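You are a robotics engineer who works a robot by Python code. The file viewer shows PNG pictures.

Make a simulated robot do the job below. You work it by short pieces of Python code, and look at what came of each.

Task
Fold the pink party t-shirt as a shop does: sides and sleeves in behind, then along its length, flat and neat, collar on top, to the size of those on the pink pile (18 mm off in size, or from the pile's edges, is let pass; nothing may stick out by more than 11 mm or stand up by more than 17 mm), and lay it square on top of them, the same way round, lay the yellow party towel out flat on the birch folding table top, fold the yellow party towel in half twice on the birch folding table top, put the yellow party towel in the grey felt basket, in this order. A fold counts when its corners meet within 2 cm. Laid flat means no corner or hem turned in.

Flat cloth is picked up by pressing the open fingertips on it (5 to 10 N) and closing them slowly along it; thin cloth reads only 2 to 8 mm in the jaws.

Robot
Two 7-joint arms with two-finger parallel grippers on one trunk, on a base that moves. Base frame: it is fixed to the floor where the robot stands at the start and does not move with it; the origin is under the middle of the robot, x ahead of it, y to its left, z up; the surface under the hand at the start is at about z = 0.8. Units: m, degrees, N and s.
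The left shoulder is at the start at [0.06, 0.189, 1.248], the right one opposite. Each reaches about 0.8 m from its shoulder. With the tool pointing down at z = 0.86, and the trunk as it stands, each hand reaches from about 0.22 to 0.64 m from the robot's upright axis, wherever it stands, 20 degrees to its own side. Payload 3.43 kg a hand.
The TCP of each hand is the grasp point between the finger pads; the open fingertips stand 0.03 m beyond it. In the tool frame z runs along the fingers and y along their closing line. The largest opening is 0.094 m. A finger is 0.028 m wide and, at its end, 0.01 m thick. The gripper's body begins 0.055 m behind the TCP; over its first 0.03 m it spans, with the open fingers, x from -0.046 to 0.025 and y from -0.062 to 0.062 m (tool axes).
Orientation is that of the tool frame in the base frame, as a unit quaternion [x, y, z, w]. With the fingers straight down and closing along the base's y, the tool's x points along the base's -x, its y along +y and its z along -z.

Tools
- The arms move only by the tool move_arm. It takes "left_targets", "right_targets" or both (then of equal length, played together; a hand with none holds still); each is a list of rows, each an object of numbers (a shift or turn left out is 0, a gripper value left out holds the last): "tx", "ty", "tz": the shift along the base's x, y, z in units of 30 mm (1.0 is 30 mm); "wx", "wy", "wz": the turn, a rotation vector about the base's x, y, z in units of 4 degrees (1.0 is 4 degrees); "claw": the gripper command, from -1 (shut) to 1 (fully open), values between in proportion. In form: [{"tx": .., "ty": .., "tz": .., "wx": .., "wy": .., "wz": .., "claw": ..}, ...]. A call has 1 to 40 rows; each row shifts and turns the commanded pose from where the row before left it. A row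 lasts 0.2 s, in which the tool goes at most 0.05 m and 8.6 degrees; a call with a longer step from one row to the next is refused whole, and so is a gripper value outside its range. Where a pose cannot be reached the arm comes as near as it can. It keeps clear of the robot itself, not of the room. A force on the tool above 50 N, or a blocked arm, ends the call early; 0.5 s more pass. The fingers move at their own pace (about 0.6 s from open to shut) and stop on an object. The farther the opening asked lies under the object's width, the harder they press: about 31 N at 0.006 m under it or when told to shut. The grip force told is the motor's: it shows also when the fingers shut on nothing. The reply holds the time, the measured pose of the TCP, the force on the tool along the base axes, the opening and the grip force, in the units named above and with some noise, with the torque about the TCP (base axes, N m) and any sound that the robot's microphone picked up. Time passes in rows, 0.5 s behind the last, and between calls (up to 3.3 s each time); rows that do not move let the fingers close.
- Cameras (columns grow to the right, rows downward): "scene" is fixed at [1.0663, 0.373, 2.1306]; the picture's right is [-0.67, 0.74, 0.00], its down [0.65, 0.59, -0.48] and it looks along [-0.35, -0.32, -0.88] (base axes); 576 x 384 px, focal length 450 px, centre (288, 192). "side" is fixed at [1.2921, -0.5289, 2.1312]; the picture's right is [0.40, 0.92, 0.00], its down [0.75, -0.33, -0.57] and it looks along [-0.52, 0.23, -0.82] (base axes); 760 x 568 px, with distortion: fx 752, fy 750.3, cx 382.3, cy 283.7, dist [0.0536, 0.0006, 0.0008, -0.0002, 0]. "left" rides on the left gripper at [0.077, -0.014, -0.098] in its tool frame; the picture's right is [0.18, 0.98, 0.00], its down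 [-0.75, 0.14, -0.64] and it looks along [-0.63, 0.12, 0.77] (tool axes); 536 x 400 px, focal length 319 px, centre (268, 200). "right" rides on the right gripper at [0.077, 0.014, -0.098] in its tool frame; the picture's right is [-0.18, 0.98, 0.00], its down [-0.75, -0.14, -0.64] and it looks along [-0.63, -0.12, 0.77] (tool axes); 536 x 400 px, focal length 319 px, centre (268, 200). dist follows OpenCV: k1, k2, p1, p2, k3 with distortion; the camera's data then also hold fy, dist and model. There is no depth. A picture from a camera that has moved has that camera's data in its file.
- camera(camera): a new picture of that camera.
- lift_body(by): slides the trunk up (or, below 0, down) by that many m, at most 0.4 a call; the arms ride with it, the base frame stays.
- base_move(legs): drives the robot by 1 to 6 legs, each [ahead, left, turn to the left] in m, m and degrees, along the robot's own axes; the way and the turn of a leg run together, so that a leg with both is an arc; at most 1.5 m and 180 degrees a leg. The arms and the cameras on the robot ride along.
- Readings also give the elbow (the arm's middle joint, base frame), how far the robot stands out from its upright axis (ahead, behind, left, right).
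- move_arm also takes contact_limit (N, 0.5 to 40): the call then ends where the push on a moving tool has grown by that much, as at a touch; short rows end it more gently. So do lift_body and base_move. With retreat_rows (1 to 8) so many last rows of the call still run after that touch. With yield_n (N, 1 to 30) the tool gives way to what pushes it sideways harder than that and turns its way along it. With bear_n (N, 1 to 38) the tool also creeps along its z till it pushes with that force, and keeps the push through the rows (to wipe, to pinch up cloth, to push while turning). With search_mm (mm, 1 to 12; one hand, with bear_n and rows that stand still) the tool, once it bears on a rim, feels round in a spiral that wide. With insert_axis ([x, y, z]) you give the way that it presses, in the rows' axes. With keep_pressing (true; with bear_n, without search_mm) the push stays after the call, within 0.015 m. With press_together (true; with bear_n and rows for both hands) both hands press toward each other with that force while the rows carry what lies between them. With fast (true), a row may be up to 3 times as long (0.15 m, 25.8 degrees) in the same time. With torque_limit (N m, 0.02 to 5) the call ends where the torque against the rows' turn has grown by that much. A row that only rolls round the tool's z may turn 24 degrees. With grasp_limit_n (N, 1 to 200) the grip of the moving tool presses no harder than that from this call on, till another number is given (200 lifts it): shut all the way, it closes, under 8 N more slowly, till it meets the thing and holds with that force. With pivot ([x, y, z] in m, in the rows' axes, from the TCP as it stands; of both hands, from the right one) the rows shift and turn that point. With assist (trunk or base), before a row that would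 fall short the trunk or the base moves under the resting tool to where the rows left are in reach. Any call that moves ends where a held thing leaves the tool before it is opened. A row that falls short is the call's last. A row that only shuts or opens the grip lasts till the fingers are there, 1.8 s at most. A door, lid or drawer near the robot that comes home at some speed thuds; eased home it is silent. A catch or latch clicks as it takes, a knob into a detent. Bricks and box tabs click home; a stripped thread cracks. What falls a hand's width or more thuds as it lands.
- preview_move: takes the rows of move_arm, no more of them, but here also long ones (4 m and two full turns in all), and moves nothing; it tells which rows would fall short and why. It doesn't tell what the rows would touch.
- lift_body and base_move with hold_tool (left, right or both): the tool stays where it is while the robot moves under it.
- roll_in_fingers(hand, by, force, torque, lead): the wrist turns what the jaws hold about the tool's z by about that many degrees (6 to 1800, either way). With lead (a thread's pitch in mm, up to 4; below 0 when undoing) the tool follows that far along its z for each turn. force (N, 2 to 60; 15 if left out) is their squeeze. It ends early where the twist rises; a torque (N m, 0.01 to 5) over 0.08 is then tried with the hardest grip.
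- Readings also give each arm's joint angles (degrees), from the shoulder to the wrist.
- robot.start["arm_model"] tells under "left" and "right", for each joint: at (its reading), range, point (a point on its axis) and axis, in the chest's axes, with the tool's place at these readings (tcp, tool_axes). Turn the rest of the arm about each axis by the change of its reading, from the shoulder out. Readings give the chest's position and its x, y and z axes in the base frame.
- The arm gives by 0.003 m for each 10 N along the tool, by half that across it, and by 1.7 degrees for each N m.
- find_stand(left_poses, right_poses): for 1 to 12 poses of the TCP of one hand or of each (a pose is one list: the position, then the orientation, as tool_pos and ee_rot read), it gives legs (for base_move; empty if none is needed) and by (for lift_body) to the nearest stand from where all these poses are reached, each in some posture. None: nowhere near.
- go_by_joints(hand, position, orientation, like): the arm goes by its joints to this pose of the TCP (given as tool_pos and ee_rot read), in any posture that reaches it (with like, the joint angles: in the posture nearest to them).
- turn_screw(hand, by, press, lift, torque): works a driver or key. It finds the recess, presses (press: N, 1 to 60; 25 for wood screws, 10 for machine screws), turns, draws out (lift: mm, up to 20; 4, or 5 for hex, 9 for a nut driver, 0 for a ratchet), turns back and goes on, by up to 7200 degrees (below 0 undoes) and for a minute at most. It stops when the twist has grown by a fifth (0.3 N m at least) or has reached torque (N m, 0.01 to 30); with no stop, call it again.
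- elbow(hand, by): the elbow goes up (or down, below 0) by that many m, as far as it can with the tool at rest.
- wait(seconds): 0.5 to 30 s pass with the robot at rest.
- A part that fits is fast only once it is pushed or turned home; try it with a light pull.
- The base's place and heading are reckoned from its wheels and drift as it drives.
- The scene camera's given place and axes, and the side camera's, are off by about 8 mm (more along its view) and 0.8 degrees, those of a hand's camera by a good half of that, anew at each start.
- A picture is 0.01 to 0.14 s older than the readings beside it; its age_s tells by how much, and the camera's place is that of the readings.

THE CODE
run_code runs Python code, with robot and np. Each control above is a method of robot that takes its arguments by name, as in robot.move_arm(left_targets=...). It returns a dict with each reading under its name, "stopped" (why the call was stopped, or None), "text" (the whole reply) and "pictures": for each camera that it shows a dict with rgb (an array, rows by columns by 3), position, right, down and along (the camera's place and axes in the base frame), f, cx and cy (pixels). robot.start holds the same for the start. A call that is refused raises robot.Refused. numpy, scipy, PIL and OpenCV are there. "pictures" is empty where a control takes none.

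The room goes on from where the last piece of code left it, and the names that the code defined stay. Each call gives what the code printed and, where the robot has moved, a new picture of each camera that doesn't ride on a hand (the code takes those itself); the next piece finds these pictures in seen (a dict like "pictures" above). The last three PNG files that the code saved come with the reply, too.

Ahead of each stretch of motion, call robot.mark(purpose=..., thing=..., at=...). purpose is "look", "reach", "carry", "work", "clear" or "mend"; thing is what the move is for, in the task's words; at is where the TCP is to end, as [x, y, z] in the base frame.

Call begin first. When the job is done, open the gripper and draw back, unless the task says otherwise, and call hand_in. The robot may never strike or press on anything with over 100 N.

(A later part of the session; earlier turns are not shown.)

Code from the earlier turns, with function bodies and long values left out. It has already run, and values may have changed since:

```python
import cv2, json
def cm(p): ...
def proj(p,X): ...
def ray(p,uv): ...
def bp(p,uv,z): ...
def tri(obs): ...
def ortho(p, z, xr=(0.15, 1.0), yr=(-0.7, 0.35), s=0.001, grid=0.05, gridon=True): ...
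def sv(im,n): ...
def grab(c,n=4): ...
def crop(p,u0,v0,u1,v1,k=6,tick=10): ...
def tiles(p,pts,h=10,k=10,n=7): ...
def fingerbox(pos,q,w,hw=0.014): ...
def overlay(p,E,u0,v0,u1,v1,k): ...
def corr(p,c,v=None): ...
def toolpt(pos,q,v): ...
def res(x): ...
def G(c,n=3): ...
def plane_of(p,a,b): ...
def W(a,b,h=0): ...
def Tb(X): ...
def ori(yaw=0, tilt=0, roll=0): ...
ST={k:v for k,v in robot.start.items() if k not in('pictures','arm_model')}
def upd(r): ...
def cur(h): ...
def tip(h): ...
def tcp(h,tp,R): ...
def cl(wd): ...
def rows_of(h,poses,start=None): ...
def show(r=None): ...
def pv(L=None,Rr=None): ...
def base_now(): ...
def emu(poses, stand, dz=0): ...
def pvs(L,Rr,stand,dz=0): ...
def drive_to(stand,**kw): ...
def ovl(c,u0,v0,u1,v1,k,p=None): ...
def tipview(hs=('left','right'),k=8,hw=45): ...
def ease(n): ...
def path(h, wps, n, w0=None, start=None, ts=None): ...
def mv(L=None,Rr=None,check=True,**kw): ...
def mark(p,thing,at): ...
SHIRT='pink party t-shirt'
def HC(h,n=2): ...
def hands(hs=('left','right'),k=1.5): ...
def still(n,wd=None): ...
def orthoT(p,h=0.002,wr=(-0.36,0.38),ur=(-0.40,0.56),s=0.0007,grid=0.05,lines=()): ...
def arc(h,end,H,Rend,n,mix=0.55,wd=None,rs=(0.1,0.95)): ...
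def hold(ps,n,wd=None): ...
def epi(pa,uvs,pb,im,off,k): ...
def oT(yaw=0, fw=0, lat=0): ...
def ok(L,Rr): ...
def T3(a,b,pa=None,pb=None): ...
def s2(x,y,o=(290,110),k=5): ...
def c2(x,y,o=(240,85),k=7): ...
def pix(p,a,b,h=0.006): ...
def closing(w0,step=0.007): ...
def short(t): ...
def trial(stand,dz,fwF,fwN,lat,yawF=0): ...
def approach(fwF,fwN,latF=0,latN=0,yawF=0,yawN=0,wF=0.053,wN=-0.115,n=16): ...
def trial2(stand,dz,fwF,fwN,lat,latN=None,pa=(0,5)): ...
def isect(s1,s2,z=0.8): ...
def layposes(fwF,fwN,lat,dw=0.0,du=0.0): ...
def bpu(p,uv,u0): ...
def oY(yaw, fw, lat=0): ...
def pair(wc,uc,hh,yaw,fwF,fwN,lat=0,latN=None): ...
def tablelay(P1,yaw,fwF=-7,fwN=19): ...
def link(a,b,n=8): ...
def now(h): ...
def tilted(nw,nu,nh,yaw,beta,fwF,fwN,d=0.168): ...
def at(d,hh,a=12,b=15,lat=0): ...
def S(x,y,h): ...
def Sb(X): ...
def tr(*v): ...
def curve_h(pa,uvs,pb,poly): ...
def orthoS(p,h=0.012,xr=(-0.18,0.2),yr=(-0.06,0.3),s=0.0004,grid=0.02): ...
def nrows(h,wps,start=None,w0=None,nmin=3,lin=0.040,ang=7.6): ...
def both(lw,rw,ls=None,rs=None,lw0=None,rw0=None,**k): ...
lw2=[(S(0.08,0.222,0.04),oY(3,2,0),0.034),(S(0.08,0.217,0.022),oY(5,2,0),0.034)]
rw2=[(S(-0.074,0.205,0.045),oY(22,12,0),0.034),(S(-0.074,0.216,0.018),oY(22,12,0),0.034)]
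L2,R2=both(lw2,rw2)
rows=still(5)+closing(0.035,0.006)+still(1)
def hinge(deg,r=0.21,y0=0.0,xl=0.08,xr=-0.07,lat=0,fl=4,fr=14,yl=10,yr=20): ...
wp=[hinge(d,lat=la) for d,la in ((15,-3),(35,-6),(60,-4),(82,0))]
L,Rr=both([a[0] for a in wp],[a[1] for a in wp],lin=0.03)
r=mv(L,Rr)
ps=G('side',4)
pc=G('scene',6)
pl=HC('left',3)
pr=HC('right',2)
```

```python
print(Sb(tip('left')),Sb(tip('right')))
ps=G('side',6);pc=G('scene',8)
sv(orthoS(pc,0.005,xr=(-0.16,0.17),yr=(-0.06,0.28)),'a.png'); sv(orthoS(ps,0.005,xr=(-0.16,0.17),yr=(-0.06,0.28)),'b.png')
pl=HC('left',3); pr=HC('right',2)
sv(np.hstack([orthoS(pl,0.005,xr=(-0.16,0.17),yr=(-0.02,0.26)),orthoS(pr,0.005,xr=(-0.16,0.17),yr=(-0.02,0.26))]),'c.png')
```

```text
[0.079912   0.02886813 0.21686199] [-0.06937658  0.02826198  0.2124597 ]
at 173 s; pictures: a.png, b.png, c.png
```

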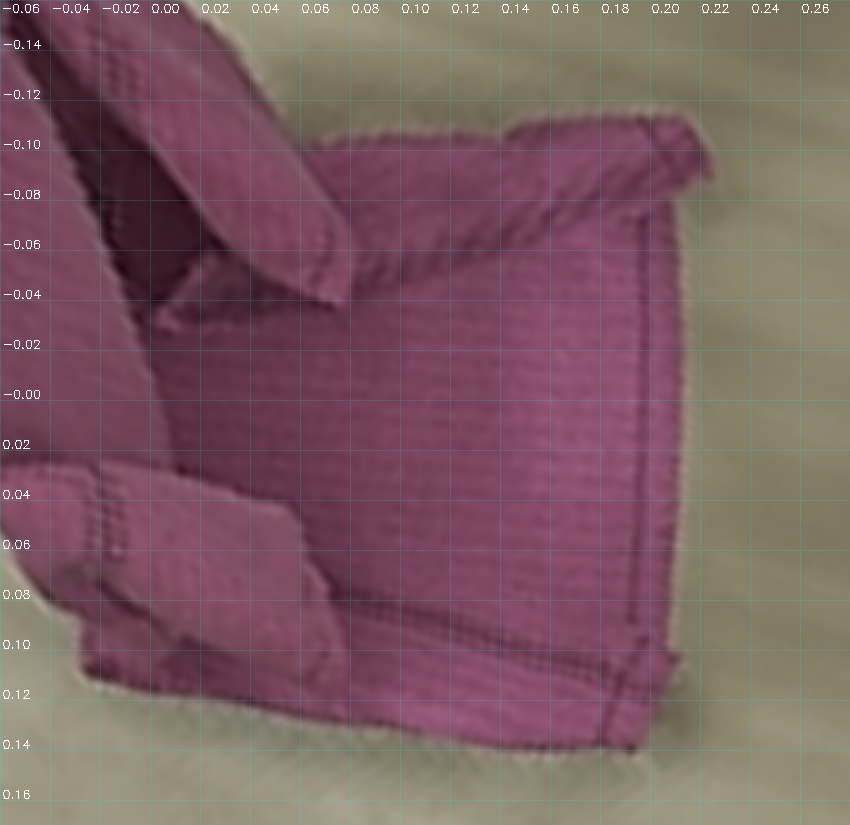

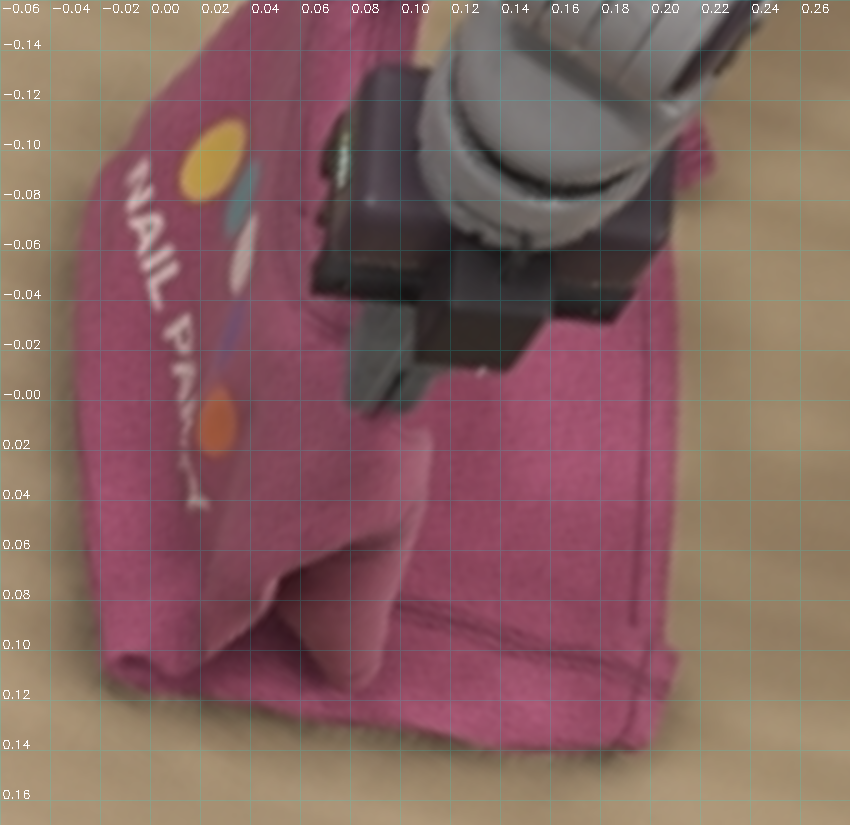

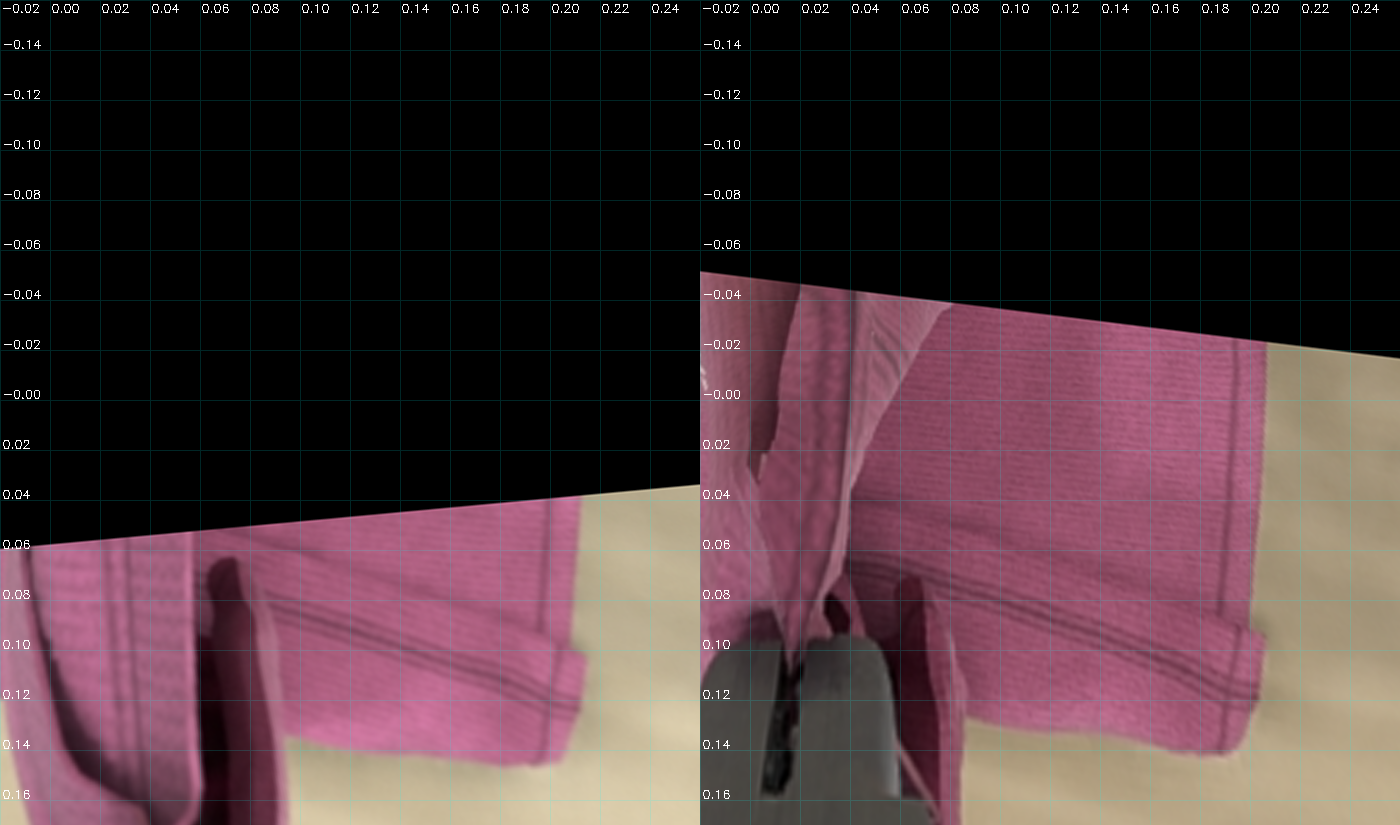

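```python
print(ST['text'][-900:] if 'text' in ST else ST.keys())
print('far sleeve tip',tr((ps,(439,427)),(pc,(210,229.5))),'far shoulder',tr((ps,(421,378)),(pc,(191,187))))
```

```text
: [-0.4, 0.2, 0.5]
left_ft_torque: [-0.06, 0.06, -0.03]
left_grip_width: 0.0021
left_gripper_force: 30.5
left_joint angles: [-18.6, 57.4, 12.0, 55.0, -2.5, 52.4, 30.1]
left_elbow: [0.5261, -0.1639, 1.379]
right_tool_pos: [0.6056, -0.2915, 1.0435]
right_ee_rot: [-0.115, 0.985, 0.019, 0.125]
right_force: [0.9, -0.5, -0.2]
right_ft_torque: [0.1, 0.0, 0.02]
right_grip_width: 0.0018
right_gripper_force: 31.6
right_joint angles: [-24.5, 42.6, -3.6, 122.3, -9.6, 4.2, 14.0]
right_elbow: [0.4391, -0.3411, 1.4881]
left joints allow a turn about the tool's z of: [200.0, -140.0]
right joints allow a turn about the tool's z of: [170.0, -190.0]
trunk travel left (down, up): [-0.846, 0.144]
robot x, y, heading: [0.1778, -0.2192, -6.9]
stands out: [0.63, 0.26, 0.27, 0.28]
chest position: [0.1812, -0.2184, 1.2694]
chest axes: [[0.9932, -0.1166, -0.0024], [0.1166, 0.9932, -0.0002], [0.0024, -0.0001, 1.0]]
far sleeve tip (array([0.121, 0.076, 0.014]), array([0., 0.])) far shoulder (array([0.107, 0.037, 0.231]), array([0., 0.]))
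at 173 s; pictures: none, as the robot has not moved
```

```python
def frame(wc,uc,yaw):
    b=np.array([np.cos(np.radians(yaw)),np.sin(np.radians(yaw))]); a=np.array([-b[1],b[0]]); c=np.array([wc,uc])
    def F(x,y,h): q=c+x*b+y*a; return W(q[0],q[1],h)
    def Fb(X): t=Tb(X); d=t[:2]-c; return np.array([d@b,d@a,t[2]])
    return F,Fb
def laywps(F,yaw,fl,fr,la):
    P=[(0.215,0.467,0),(0.12,0.395,0.2),(0.0,0.27,0.4),(-0.11,0.15,0.7),(-0.19,0.06,0.9),(-0.235,0.014,1)]
    return [(F(0.075,y,h+0.003),oY(yaw-5,fl,la*s),None) for y,h,s in P],[(F(-0.075,y,h-0.002),oY(yaw+5,fr,la*s),None) for y,h,s in P]
def foldwps(F,yaw,fl,fr,la):
    P=[(0.24,0.003,0),(0.2,0.08,0),(0.1,0.17,0),(0.0,0.2,0),(-0.1,0.15,0.5),(-0.18,0.07,0.8),(-0.215,0.02,1)]
    return [(F(0.08,y,h+0.003),oY(yaw,fl,la*s),None) for y,h,s in P],[(F(-0.08,y,h-0.002),oY(yaw,fr,la*s),None) for y,h,s in P]
def dens(wl,k=2):
    out=link((tip('left'),cur('left')[1]),wl[0],1) if False else [wl[0]]
    for a,b in zip(wl[:-1],wl[1:]): out+=link(a,b,k)
    return out
for wc,yaw,stand in [(0.04,15,(-0.374,0.2,0)),(0.04,15,(-0.36,0.16,0)),(0.02,15,(-0.374,0.16,0)),(0.04,20,(-0.374,0.16,0))]:
    F,Fb=frame(wc,0.21,yaw)
    for la in (15,0):
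        a,b=laywps(F,yaw,6,16,la); print(wc,yaw,stand,la,'LAY',pvs(dens(a),dens(b),stand)[:330])
        a,b=foldwps(F,yaw,6,12,la); print('   FOLD',pvs(dens(a),dens(b),stand)[:330])
```

```text
0.04 15 (-0.374, 0.2, 0) 15 LAY left hand would fall short: row 1, 2, 8, 9, 10, 11 (row 1: joint 6 at its end (1 is at the shoulder); short by 0.051 m and 0.0 degrees)
right hand would fall short: row 1 (row 1: the arm would meet the other arm; short by 0.017 m and 0.0 degrees; another posture of the arm reaches the last pose)
   FOLD left hand would fall short: row 10, 11, 12, 13 (row 10: joint 6 at its end (1 is at the shoulder); short by 0.019 m and 1.0 degrees)
0.04 15 (-0.374, 0.2, 0) 0 LAY left hand would fall short: row 1, 2, 9, 10, 11 (row 1: joint 6 at its end (1 is at the shoulder); short by 0.051 m and 0.0 degrees)
right hand would fall short: row 1 (row 1: the arm would meet the other arm; short by 0.017 m and 0.0 degrees; another posture of the arm reaches the last pose)
   FOLD left hand would fall short: row 12, 13 (row 12: joint 6 at its end (1 is at the shoulder); short by 0.03 m and 0.0 degrees)
0.04 15 (-0.36, 0.16, 0) 15 LAY left hand would fall short: row 1, 2, 9, 10, 11 (row 1: joint 6 at its end (1 is at the shoulder); short by 0.047 m and 0.0 degrees)
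right hand would fall short: row 1 (row 1: joint 6 at its end (1 is at the shoulder); short by 0.033 m and 0.0 degrees; another posture of the arm reaches the last pose)
   FOLD left hand would fall short: row 11, 12, 13 (row 11: joint 6 at its end (1 is at the shoulder); short by 0.029 m and 1.0 degrees)
right hand would fall short: row 1 (row 1: the arm would meet the robot's body; short by 0.012 m and 0.0 degrees; another posture of the arm reaches the last pose)
0.04 15 (-0.36, 0.16, 0) 0 LAY left hand would fall short: row 1, 2, 11 (row 1: joint 6 at its end (1 is at the shoulder); short by 0.047 m and 0.0 degrees)
right hand would fall short: row 1 (row 1: joint 6 at its end (1 is at the shoulder); short by 0.033 m and 0.0 degrees; another posture of the arm reaches the last pose)
   FOLD left hand would fall short: row 13 (row 13: joint 6 at its end (1 is at the shoulder); short by 0.007 m and 0.0 degrees)
right hand would fall short: row 1 (row 1: the arm would meet the robot's body; short by 0.012 m and 0.0 degrees; another posture of the arm reaches the last pose)
0.02 15 (-0.374, 0.16, 0) 15 LAY left hand would fall short: row 1, 2, 9, 10, 11 (row 1: joint 6 at its end (1 is at the shoulder); short by 0.044 m and 0.0 degrees)
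right hand would fall short: row 1, 2 (row 1: joint 6 at its end (1 is at the shoulder); short by 0.034 m and 0.0 degrees; another posture of the arm reaches the last pose)
   FOLD left hand would fall short: row 11, 12, 13 (row 11: joint 6 at its end (1 is at the shoulder); short by 0.024 m and 1.0 degrees)
right hand would fall short: row 1, 5, 6, 7 (row 1: the arm would meet the other arm; short by 0.023 m and 0.0 degrees; another posture of the arm reaches the last pose)
0.02 15 (-0.374, 0.16, 0) 0 LAY left hand would fall short: row 1, 2, 11 (row 1: joint 6 at its end (1 is at the shoulder); short by 0.044 m and 0.0 degrees)
right hand would fall short: row 1, 2, 8 (row 1: joint 6 at its end (1 is at the shoulder); short by 0.034 m and 0.0 degrees; another posture of the arm reaches the last pose)
   FOLD right hand would fall short: row 1, 5, 6, 7 (row 1: the arm would meet the other arm; short by 0.023 m and 0.0 degrees; another posture of the arm reaches the last pose)
0.04 20 (-0.374, 0.16, 0) 15 LAY left hand would fall short: row 1, 2, 8, 9, 10, 11 (row 1: joint 6 at its end (1 is at the shoulder); short by 0.044 m and 1.0 degrees)
right hand would fall short: row 1 (row 1: the arm would meet the other arm; short by 0.03 m and 0.0 degrees; another posture of the arm reaches the last pose)
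   FOLD left hand would fall short: row 11, 12, 13 (row 11: joint 6 at its end (1 is at the shoulder); short by 0.054 m and 2.0 degrees)
right hand would fall short: row 1 (row 1: the arm would meet the robot's body; short by 0.012 m and 0.0 degrees; another posture of the arm reaches the last pose)
0.04 20 (-0.374, 0.16, 0) 0 LAY left hand would fall short: row 1, 2, 10, 11 (row 1: joint 6 at its end (1 is at the shoulder); short by 0.044 m and 1.0 degrees)
right hand would fall short: row 1 (row 1: the arm would meet the other arm; short by 0.03 m and 0.0 degrees; another posture of the arm reaches the last pose)
   FOLD left hand would fall short: row 12, 13 (row 12: joint 6 at its end (1 is at the shoulder); short by 0.004 m and 0.0 degrees)
right hand would fall short: row 1 (row 1: the arm would meet the robot's body; short by 0.012 m and 0.0 degrees; another posture of the arm reaches the last pose)
at 173 s; pictures: scene, side
```

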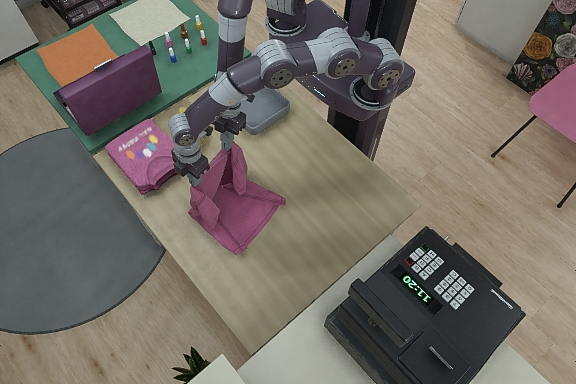

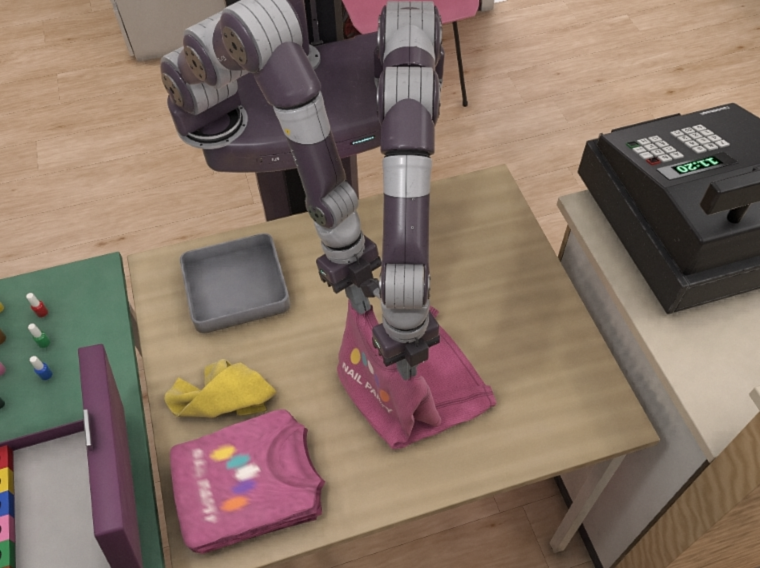

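```python
import itertools,re,time
def lead(h,w,k=4): return link((tip(h),cur(h)[1]),w,k)
def tryp(a,b,stand,dz=0,k=2,kl=4):
    A=emu(dens(a,k),stand,dz);B=emu(dens(b,k),stand,dz)
    A=lead('left',A[0],kl)[:-1]+A; B=lead('right',B[0],kl)[:-1]+B
    t=pv(A,B)['text']; return 'every row is in reach' in t, re.sub(r'; (no clear|it does|with assist|another)[^\n]*',')',t).replace('\n',' | ').replace(' would fall short','').replace(' (1 is at the shoulder)','')
def foldwps2(F,yaw,fl0,fr0,fl1,fr1,la):
    P=[(0.24,0.003,0),(0.2,0.08,0.05),(0.1,0.17,0.25),(0.0,0.2,0.5),(-0.1,0.15,0.75),(-0.18,0.07,0.9),(-0.215,0.015,1)]
    return [(F(0.08,y,h+0.003),oY(yaw,fl0+(fl1-fl0)*s,la*s),None) for y,h,s in P],[(F(-0.08,y,h-0.002),oY(yaw,fr0+(fr1-fr0)*s,la*s),None) for y,h,s in P]
t0=time.time(); good=[]
for wc,yaw,sw,su,sh,(fl1,fr1) in itertools.product((0.03,0.06),(10,15),(-0.374,),(0.13,0.17),(0,),((10,14),(16,20))):
    F,Fb=frame(wc,0.21,yaw); a,b=foldwps2(F,yaw,2,6,fl1,fr1,0)
    o=tryp(a,b,(sw,su,sh)); print(wc,yaw,sw,su,sh,fl1,o[0],'' if o[0] else o[1][:260])
print(time.time()-t0)
```

```text
0.03 10 -0.374 0.13 0 10 False right hand: row 16 (row 16: joint 3, 5 at its end; short by 0.023 m and 1.0 degrees)
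0.03 10 -0.374 0.13 0 16 False right hand: row 14, 15, 16 (row 14: joint 3, 5, 7 at its end; short by 0.011 m and 1.0 degrees)
0.03 10 -0.374 0.17 0 10 False right hand: row 15, 16 (row 15: joint 3, 5 at its end; short by 0.034 m and 2.0 degrees)
0.03 10 -0.374 0.17 0 16 False right hand: row 14, 15, 16 (row 14: joint 3, 5 at its end; short by 0.048 m and 2.0 degrees)
0.03 15 -0.374 0.13 0 10 True 
0.03 15 -0.374 0.13 0 16 False right hand: row 14, 15, 16 (row 14: joint 3, 5 at its end; short by 0.03 m and 1.0 degrees)
0.03 15 -0.374 0.17 0 10 False left hand: row 16 (row 16: joint 6 at its end; short by 0.011 m and 0.0 degrees)
0.03 15 -0.374 0.17 0 16 False right hand: row 13, 14, 15, 16 (row 13: joint 3 at its end; short by 0.036 m and 1.0 degrees)
0.06 10 -0.374 0.13 0 10 False right hand: row 4 (row 4: the arm would meet the robot's body; short by 0.014 m and 0.0 degrees)
0.06 10 -0.374 0.13 0 16 False right hand: row 4, 15, 16 (row 4: the arm would meet the robot's body; short by 0.014 m and 0.0 degrees)
0.06 10 -0.374 0.17 0 10 False left hand: row 16 (row 16: joint 6 at its end; short by 0.032 m and 0.0 degrees)
0.06 10 -0.374 0.17 0 16 False left hand: row 16 (row 16: the arm is stretched; short by 0.012 m and 0.0 degrees) | right hand: row 14, 15, 16 (row 14: joint 3, 5 at its end; short by 0.03 m and 1.0 degrees)
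0.06 15 -0.374 0.13 0 10 False left hand: row 16 (row 16: the arm would meet the robot's body; short by 0.012 m and 0.0 degrees)
0.06 15 -0.374 0.13 0 16 False right hand: row 14, 15, 16 (row 14: joint 3, 5 at its end; short by 0.011 m and 1.0 degrees)
0.06 15 -0.374 0.17 0 10 False left hand: row 15, 16 (row 15: joint 6 at its end; short by 0.012 m and 0.0 degrees)
0.06 15 -0.374 0.17 0 16 False left hand: row 16 (row 16: the arm is stretched; short by 0.027 m and 1.0 degrees)
25.857908964157104
at 173 s; pictures: scene, side
```

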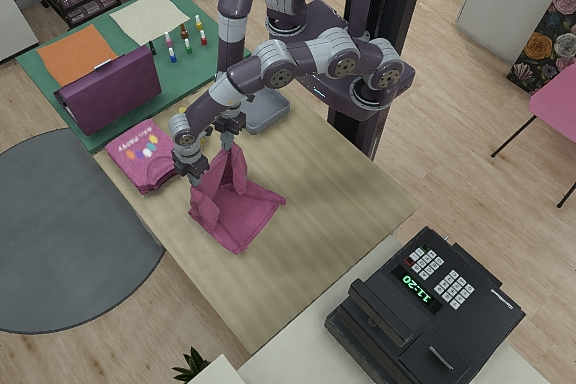

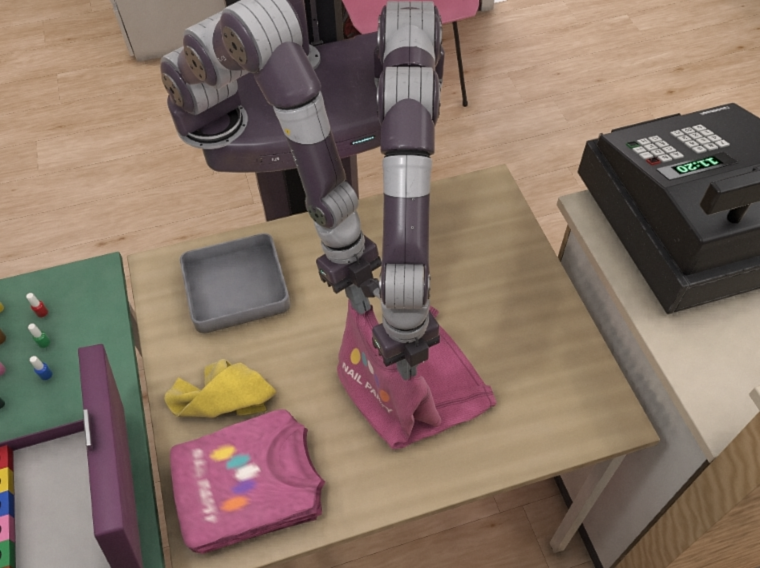

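```python
F,Fb=frame(0.03,0.21,15)
print(Fb(tip('left')),Fb(tip('right')),Fb(S(0.013,0.21,0)))
def liftlay(ft,lt,fe,dfr=8,yt=0.205):
    up=[(0.05,-0.07,0.32,0.5,0.3),(0.02,0.06,0.45,0.9,0.7),(0.0,yt,0.472,1,1)]
    dn=[(0,0.13,0.405,0.8,0.7),(0,0.0,0.275,0.5,0.3),(0,-0.11,0.155,0.2,0.1),(0,-0.19,0.062,0.05,0),(0,-0.235,0.014,0,0)]
    out=[]
    for P,f0 in ((up,4),(dn,fe)):
        out.append(([(F(x+0.075,y,h+0.003),oY(10,f0+(ft-f0)*s,lt*q),None) for x,y,h,s,q in P],[(F(x-0.075,y,h-0.002),oY(20,f0+dfr+(ft-f0)*s,lt*q),None) for x,y,h,s,q in P]))
    return out
for ft,lt,fe in [(25,20,6),(35,20,6),(25,30,6),(40,30,6),(15,30,6)]:
    (a,b),(c,d)=liftlay(ft,lt,fe)
    L1,R1=both(a,b,lin=0.047,ang=8.3); L2,R2=both(c,d,L1[-1],R1[-1],lin=0.047,ang=8.3)
    print(ft,lt,len(L1),len(L2),short(pv(L1+L2,R1+R2)['text'])[:420])
```

```text
[ 0.14342796 -0.16502401  0.21686199] [-0.00585539 -0.16641182  0.2124597 ] [0.07556848 0.01575502 0.        ]
25 20 15 19 every row is in reach
35 20 15 19 right hand would fall short: row 34 (row 34: joint 3, 5 at its end (1 is at the shoulder); short by 0.016 m and 1.0 degrees; another posture of the arm reaches the last pose)
25 30 15 19 every row is in reach
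40 30 15 18 every row is in reach
15 30 15 19 left hand would fall short: row 8, 9, 34 (row 8: joint 6 at its end (1 is at the shoulder); short by 0.01 m and 1.0 degrees; the last pose is in reach with the trunk moved by -0.25 m)
at 173 s; pictures: scene, side
```

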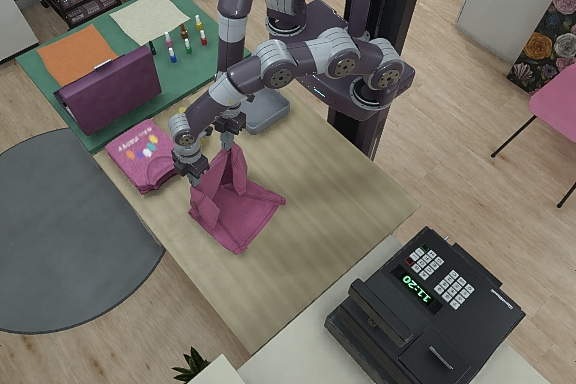

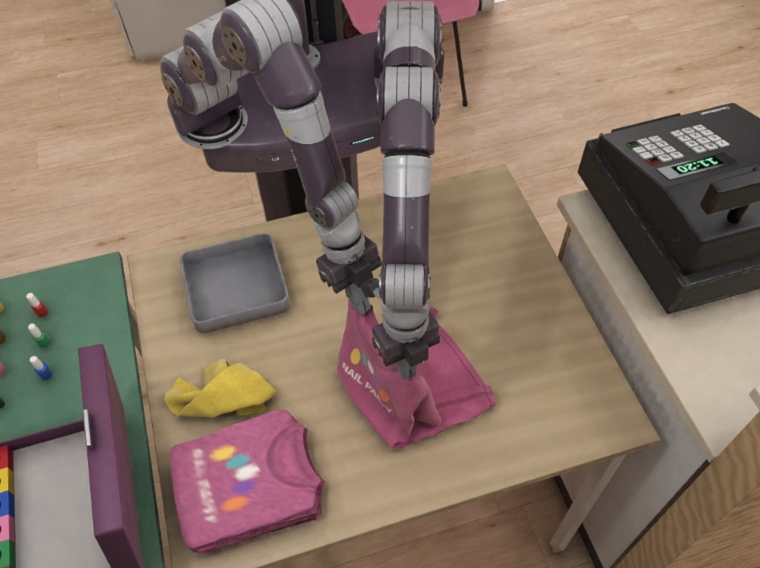

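```python
for ft,lt,fe in [(22,22,6),(25,25,6),(25,30,6),(30,30,6)]:
    (a,b),(c,d)=liftlay(ft,lt,fe,yt=0.25)
    L1,R1=both(a,b,lin=0.040,ang=8.3); L2,R2=both(c,d,L1[-1],R1[-1],lin=0.045,ang=8.3)
    t=pv(L1[1::2]+[L1[-1]]+L2,R1[1::2]+[R1[-1]]+R2)['text']; print(ft,lt,len(L1),len(L2),short(t)[:420])
    if 'every row' in t: break
if 'every row' in t:
    mark('mend',SHIRT,L1[-1][0]); r=mv(L1,R1)
    ps=G('side',3);pc=G('scene',4)
    sv(crop(pc,190,170,370,350,5),'a.png'); sv(crop(ps,400,180,640,440,4),'b.png')
```

```text
22 22 19 21 every row is in reach
left tip [0.037  0.4715 0.4757] F [-0.6, 0.3, 0.0] w 0.0021 gf 30.4 J [22.1, -6.4, 18.7, 106.4, -27.3, 37.8, 6.4]
right tip [-0.1079  0.4328  0.4691] F [2.2, -1.0, -0.2] w 0.0018 gf 31.1 J [-74.0, 37.8, -15.6, 90.6, -19.4, 33.3, 66.8]
t 177.7 base [0.1778, -0.2192, -6.9] chest [0.1793, -0.2166, 1.2733]
at 178 s; pictures: scene, side, a.png, b.png
```

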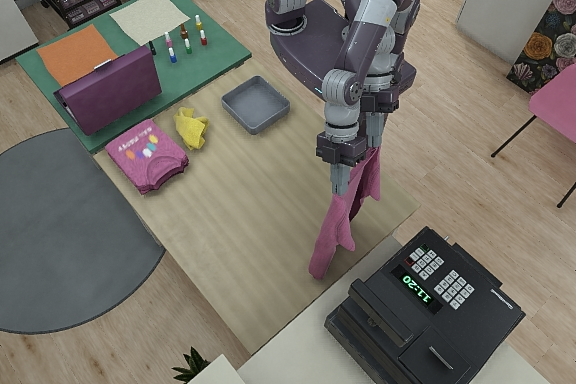

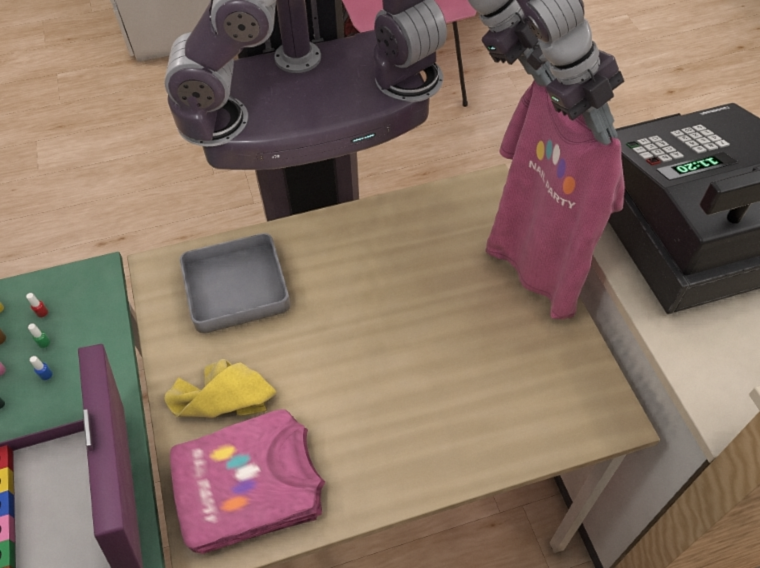

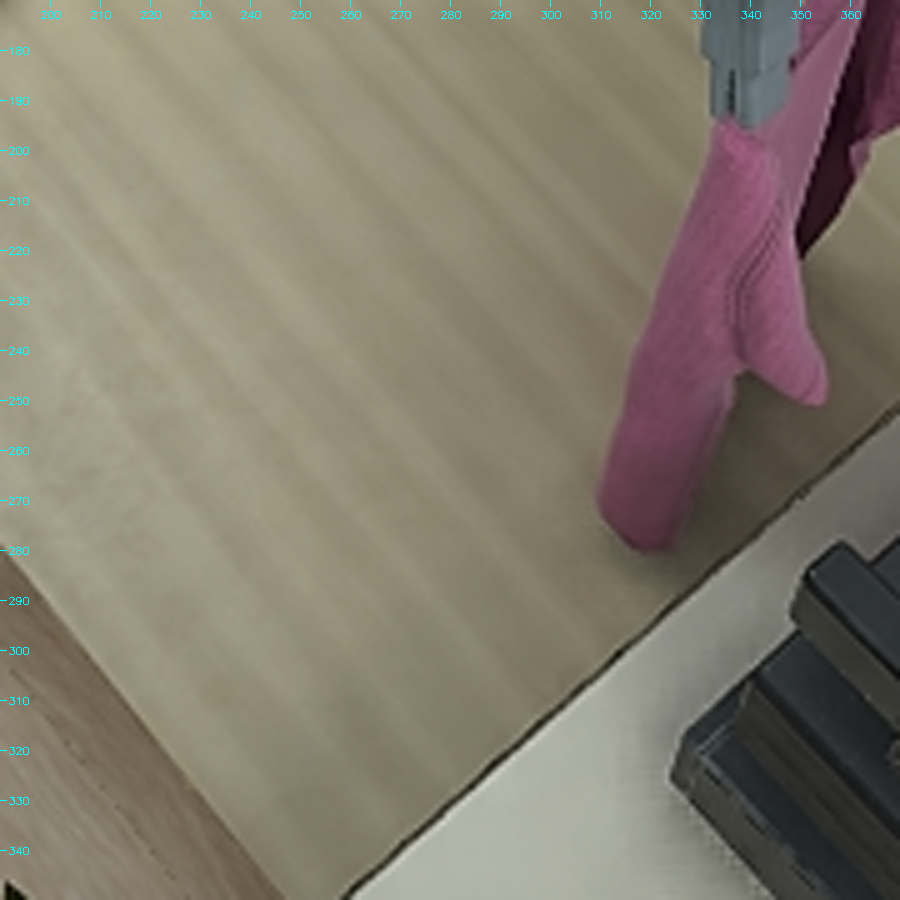

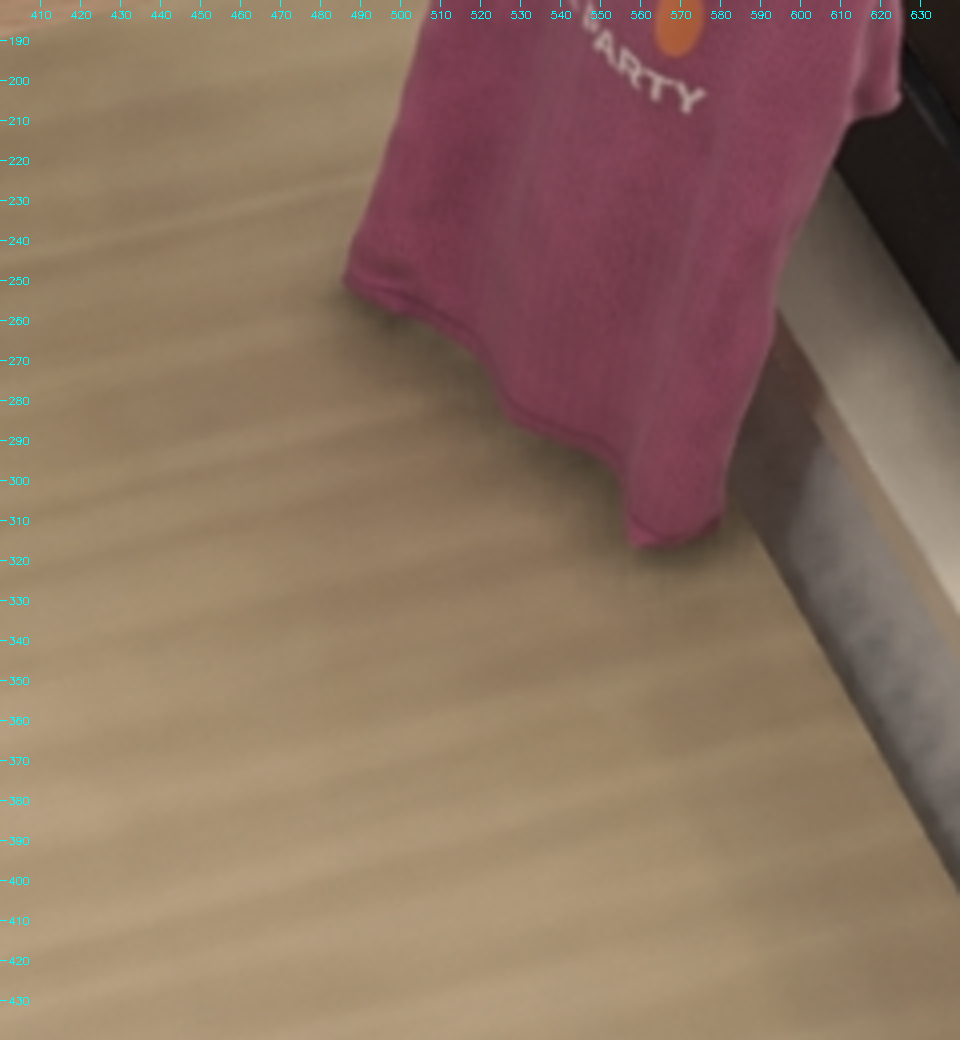

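```python
def dnw(ft,lt,fe,ye,dfr=8,xe=0.0):
    dn=[(0,0.175,0.455,0.95,0.95),(0,0.10,0.39,0.8,0.7),(0,-0.02,0.27,0.5,0.3),(xe*0.6,-0.13,0.15,0.2,0.1),(xe*0.9,-0.205,0.06,0.05,0),(xe,ye,0.014,0,0)]
    return [(F(x+0.075,y,h+0.003),oY(10,fe+(ft-fe)*s,lt*q),None) for x,y,h,s,q in dn],[(F(x-0.075,y,h-0.002),oY(20,fe+dfr+(ft-fe)*s,lt*q),None) for x,y,h,s,q in dn]
for fe,ye,dfr in [(6,-0.247,8),(9,-0.247,6),(3,-0.247,8),(6,-0.24,8)]:
    c,d=dnw(22,22,fe,ye,dfr); L2,R2=both(c,d,lin=0.042,ang=8.3)
    o=ok(L2,R2); print(fe,ye,len(L2),short(o[1])[:300])
    if o[0]: break
if o[0]:
    mark('mend',SHIRT,L2[-1][0]); r=mv(L2,R2)
def orthoF(p,h=0.005,xr=(-0.26,0.26),yr=(-0.32,0.32),s=0.0006,grid=0.05,Ff=None):
    Ff=Ff or F; o=Ff(0,0,h); ex=Ff(1,0,h)-o; ey=Ff(0,1,h)-o
    a=np.arange(xr[0],xr[1],s); b=np.arange(yr[0],yr[1],s); B,A=np.meshgrid(b,a)
    X=o+A.reshape(-1,1)*ex+B.reshape(-1,1)*ey
    uv=proj(p,X).astype(np.float32)-0.5
    im=cv2.remap(p['rgb'],uv[:,0].reshape(A.shape),uv[:,1].reshape(A.shape),cv2.INTER_CUBIC); ov=im.copy()
    gx=np.arange(np.ceil(xr[0]/grid-1e-6)*grid,xr[1],grid); gy=np.arange(np.ceil(yr[0]/grid-1e-6)*grid,yr[1],grid)
    for x in gx: r=int(round((x-xr[0])/s)); cv2.line(ov,(0,r),(im.shape[1],r),(0,255,255),1)
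    for y in gy: c=int(round((y-yr[0])/s)); cv2.line(ov,(c,0),(c,im.shape[0]),(0,255,255),1)
    im=cv2.addWeighted(ov,0.17,im,0.83,0)
    for x in gx: cv2.putText(im,f'{x:.2f}',(2,int(round((x-xr[0])/s))-2),0,0.4,(255,255,255),1)
    for y in gy: cv2.putText(im,f'{y:.2f}',(int(round((y-yr[0])/s))+1,12),0,0.4,(255,255,255),1)
    return im
ps=G('side',4);pc=G('scene',6); sv(orthoF(ps),'a.png'); sv(orthoF(pc),'b.png')
```

```text
6 -0.247 22 every row is in reach
left tip [ 0.1678 -0.0087  0.0161] F [-0.7, 0.0, 1.7] w 0.0022 gf 31.4 J [-30.5, 92.0, 4.1, 37.9, -6.3, 41.6, 45.0]
right tip [ 0.0222 -0.0475  0.0125] F [0.8, -0.5, 0.3] w 0.0018 gf 30.6 J [-10.7, 27.7, 95.2, 43.6, -84.1, -2.6, 74.6]
t 186.0 base [0.1778, -0.2192, -6.9] chest [0.1804, -0.2195, 1.2726]
at 186 s; pictures: scene, side, a.png, b.png
```

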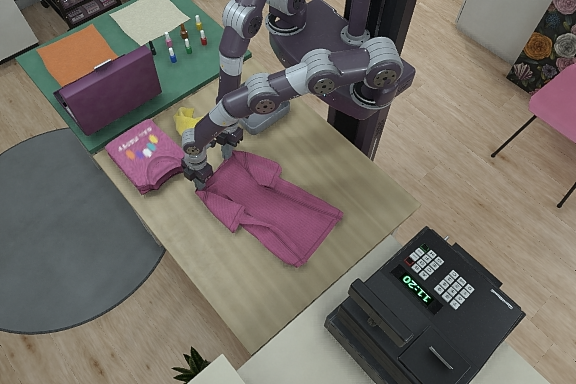

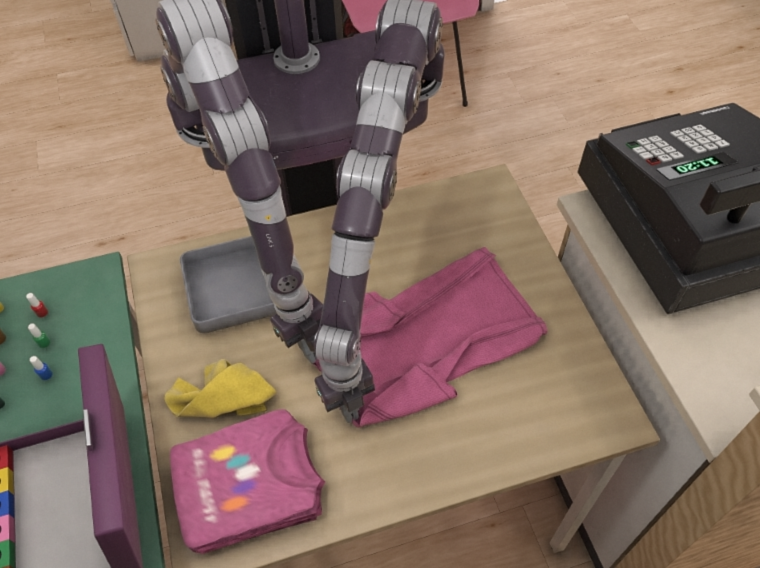

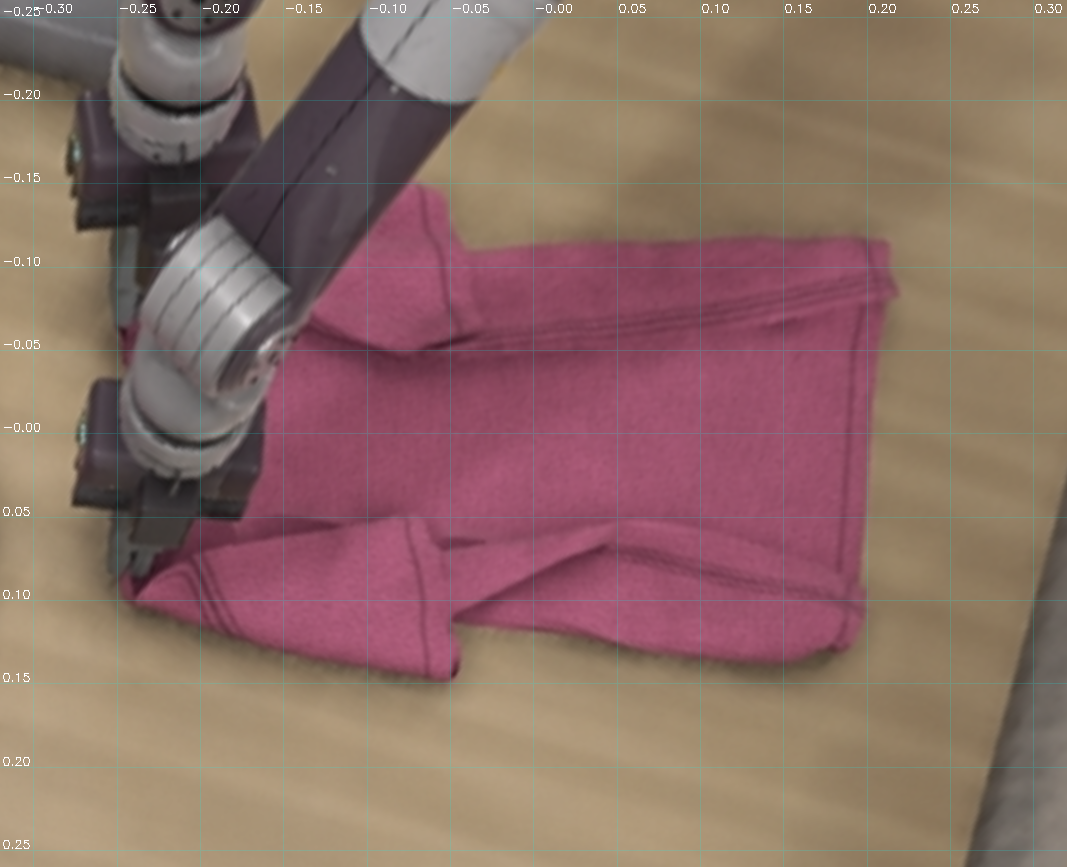

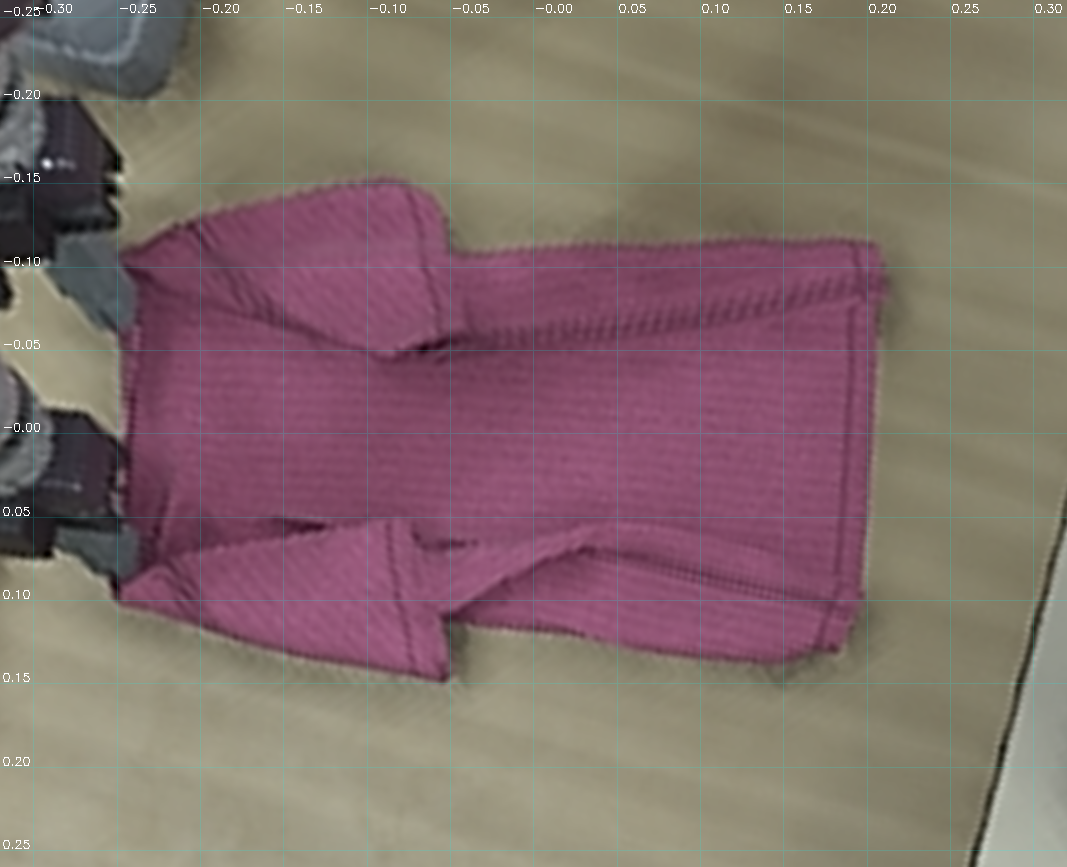

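```python
l0=Fb(tip('left')); r0=Fb(tip('right')); print(l0,r0)
RL=cur('left')[1]; RR=cur('right')[1]
L1=[(F(l0[0],l0[1]-0.002,0.012),RL,None),(F(l0[0],l0[1]-0.004,0.011),RL,0.012),(F(l0[0],l0[1]-0.009,0.012),RL,0.024),(F(l0[0],l0[1]-0.010,0.016),RL,0.026)]
R1=[(F(r0[0],r0[1]-0.002,0.008),RR,None),(F(r0[0],r0[1]-0.004,0.007),RR,0.012),(F(r0[0],r0[1]-0.009,0.008),RR,0.024),(F(r0[0],r0[1]-0.010,0.012),RR,0.026)]
lw=[(F(0.078,-0.252,0.055),oY(5,8,0),0.028),(F(0.13,-0.15,0.08),oY(-45,5,3),0.034),(F(0.145,-0.07,0.045),oY(-89,0,0),0.036)]
rw=[(F(-0.078,-0.252,0.05),oY(25,12,0),0.028),(F(-0.13,-0.18,0.08),oY(72,4,0),0.034),(F(-0.15,-0.10,0.045),oY(118,0,0),0.036)]
L2,R2=both(lw,rw,L1[-1],R1[-1],0.026,0.026,ang=8.2)
o=ok(L1+L2,R1+R2); print(len(L2),short(o[1]))
if o[0]:
    mark('reach',SHIRT,L2[-1][0]); r=mv(L1+L2,R1+R2)
    pl=HC('left',3); pr=HC('right',2)
    sv(np.vstack([cv2.resize(pl['rgb'],None,fx=1.6,fy=1.6,interpolation=cv2.INTER_CUBIC),cv2.resize(pr['rgb'],None,fx=1.6,fy=1.6,interpolation=cv2.INTER_CUBIC)]),'c.png')
    ps=G('side',4);pc=G('scene',6); sv(orthoF(ps),'a.png'); sv(orthoF(pc),'b.png')
```

```text
[ 0.07654484 -0.24687516  0.01606327] [-0.07415215 -0.2467496   0.01249641]
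18 every row is in reach
left tip [0.1872 0.1792 0.0456] F [-0.9, 0.1, 1.3] w 0.0363 gf 0.0 J [-8.6, 77.2, 11.8, 53.0, 0.3, 38.2, -80.4]
right tip [-0.0898  0.0762  0.0447] F [1.2, 0.1, 0.1] w 0.0351 gf 0.0 J [-41.6, 40.1, 52.3, 87.4, -116.5, -0.1, 40.2]
t 191.6 base [0.1778, -0.2192, -6.9] chest [0.181, -0.2182, 1.2728]
at 192 s; pictures: scene, side, c.png, a.png, b.png
```

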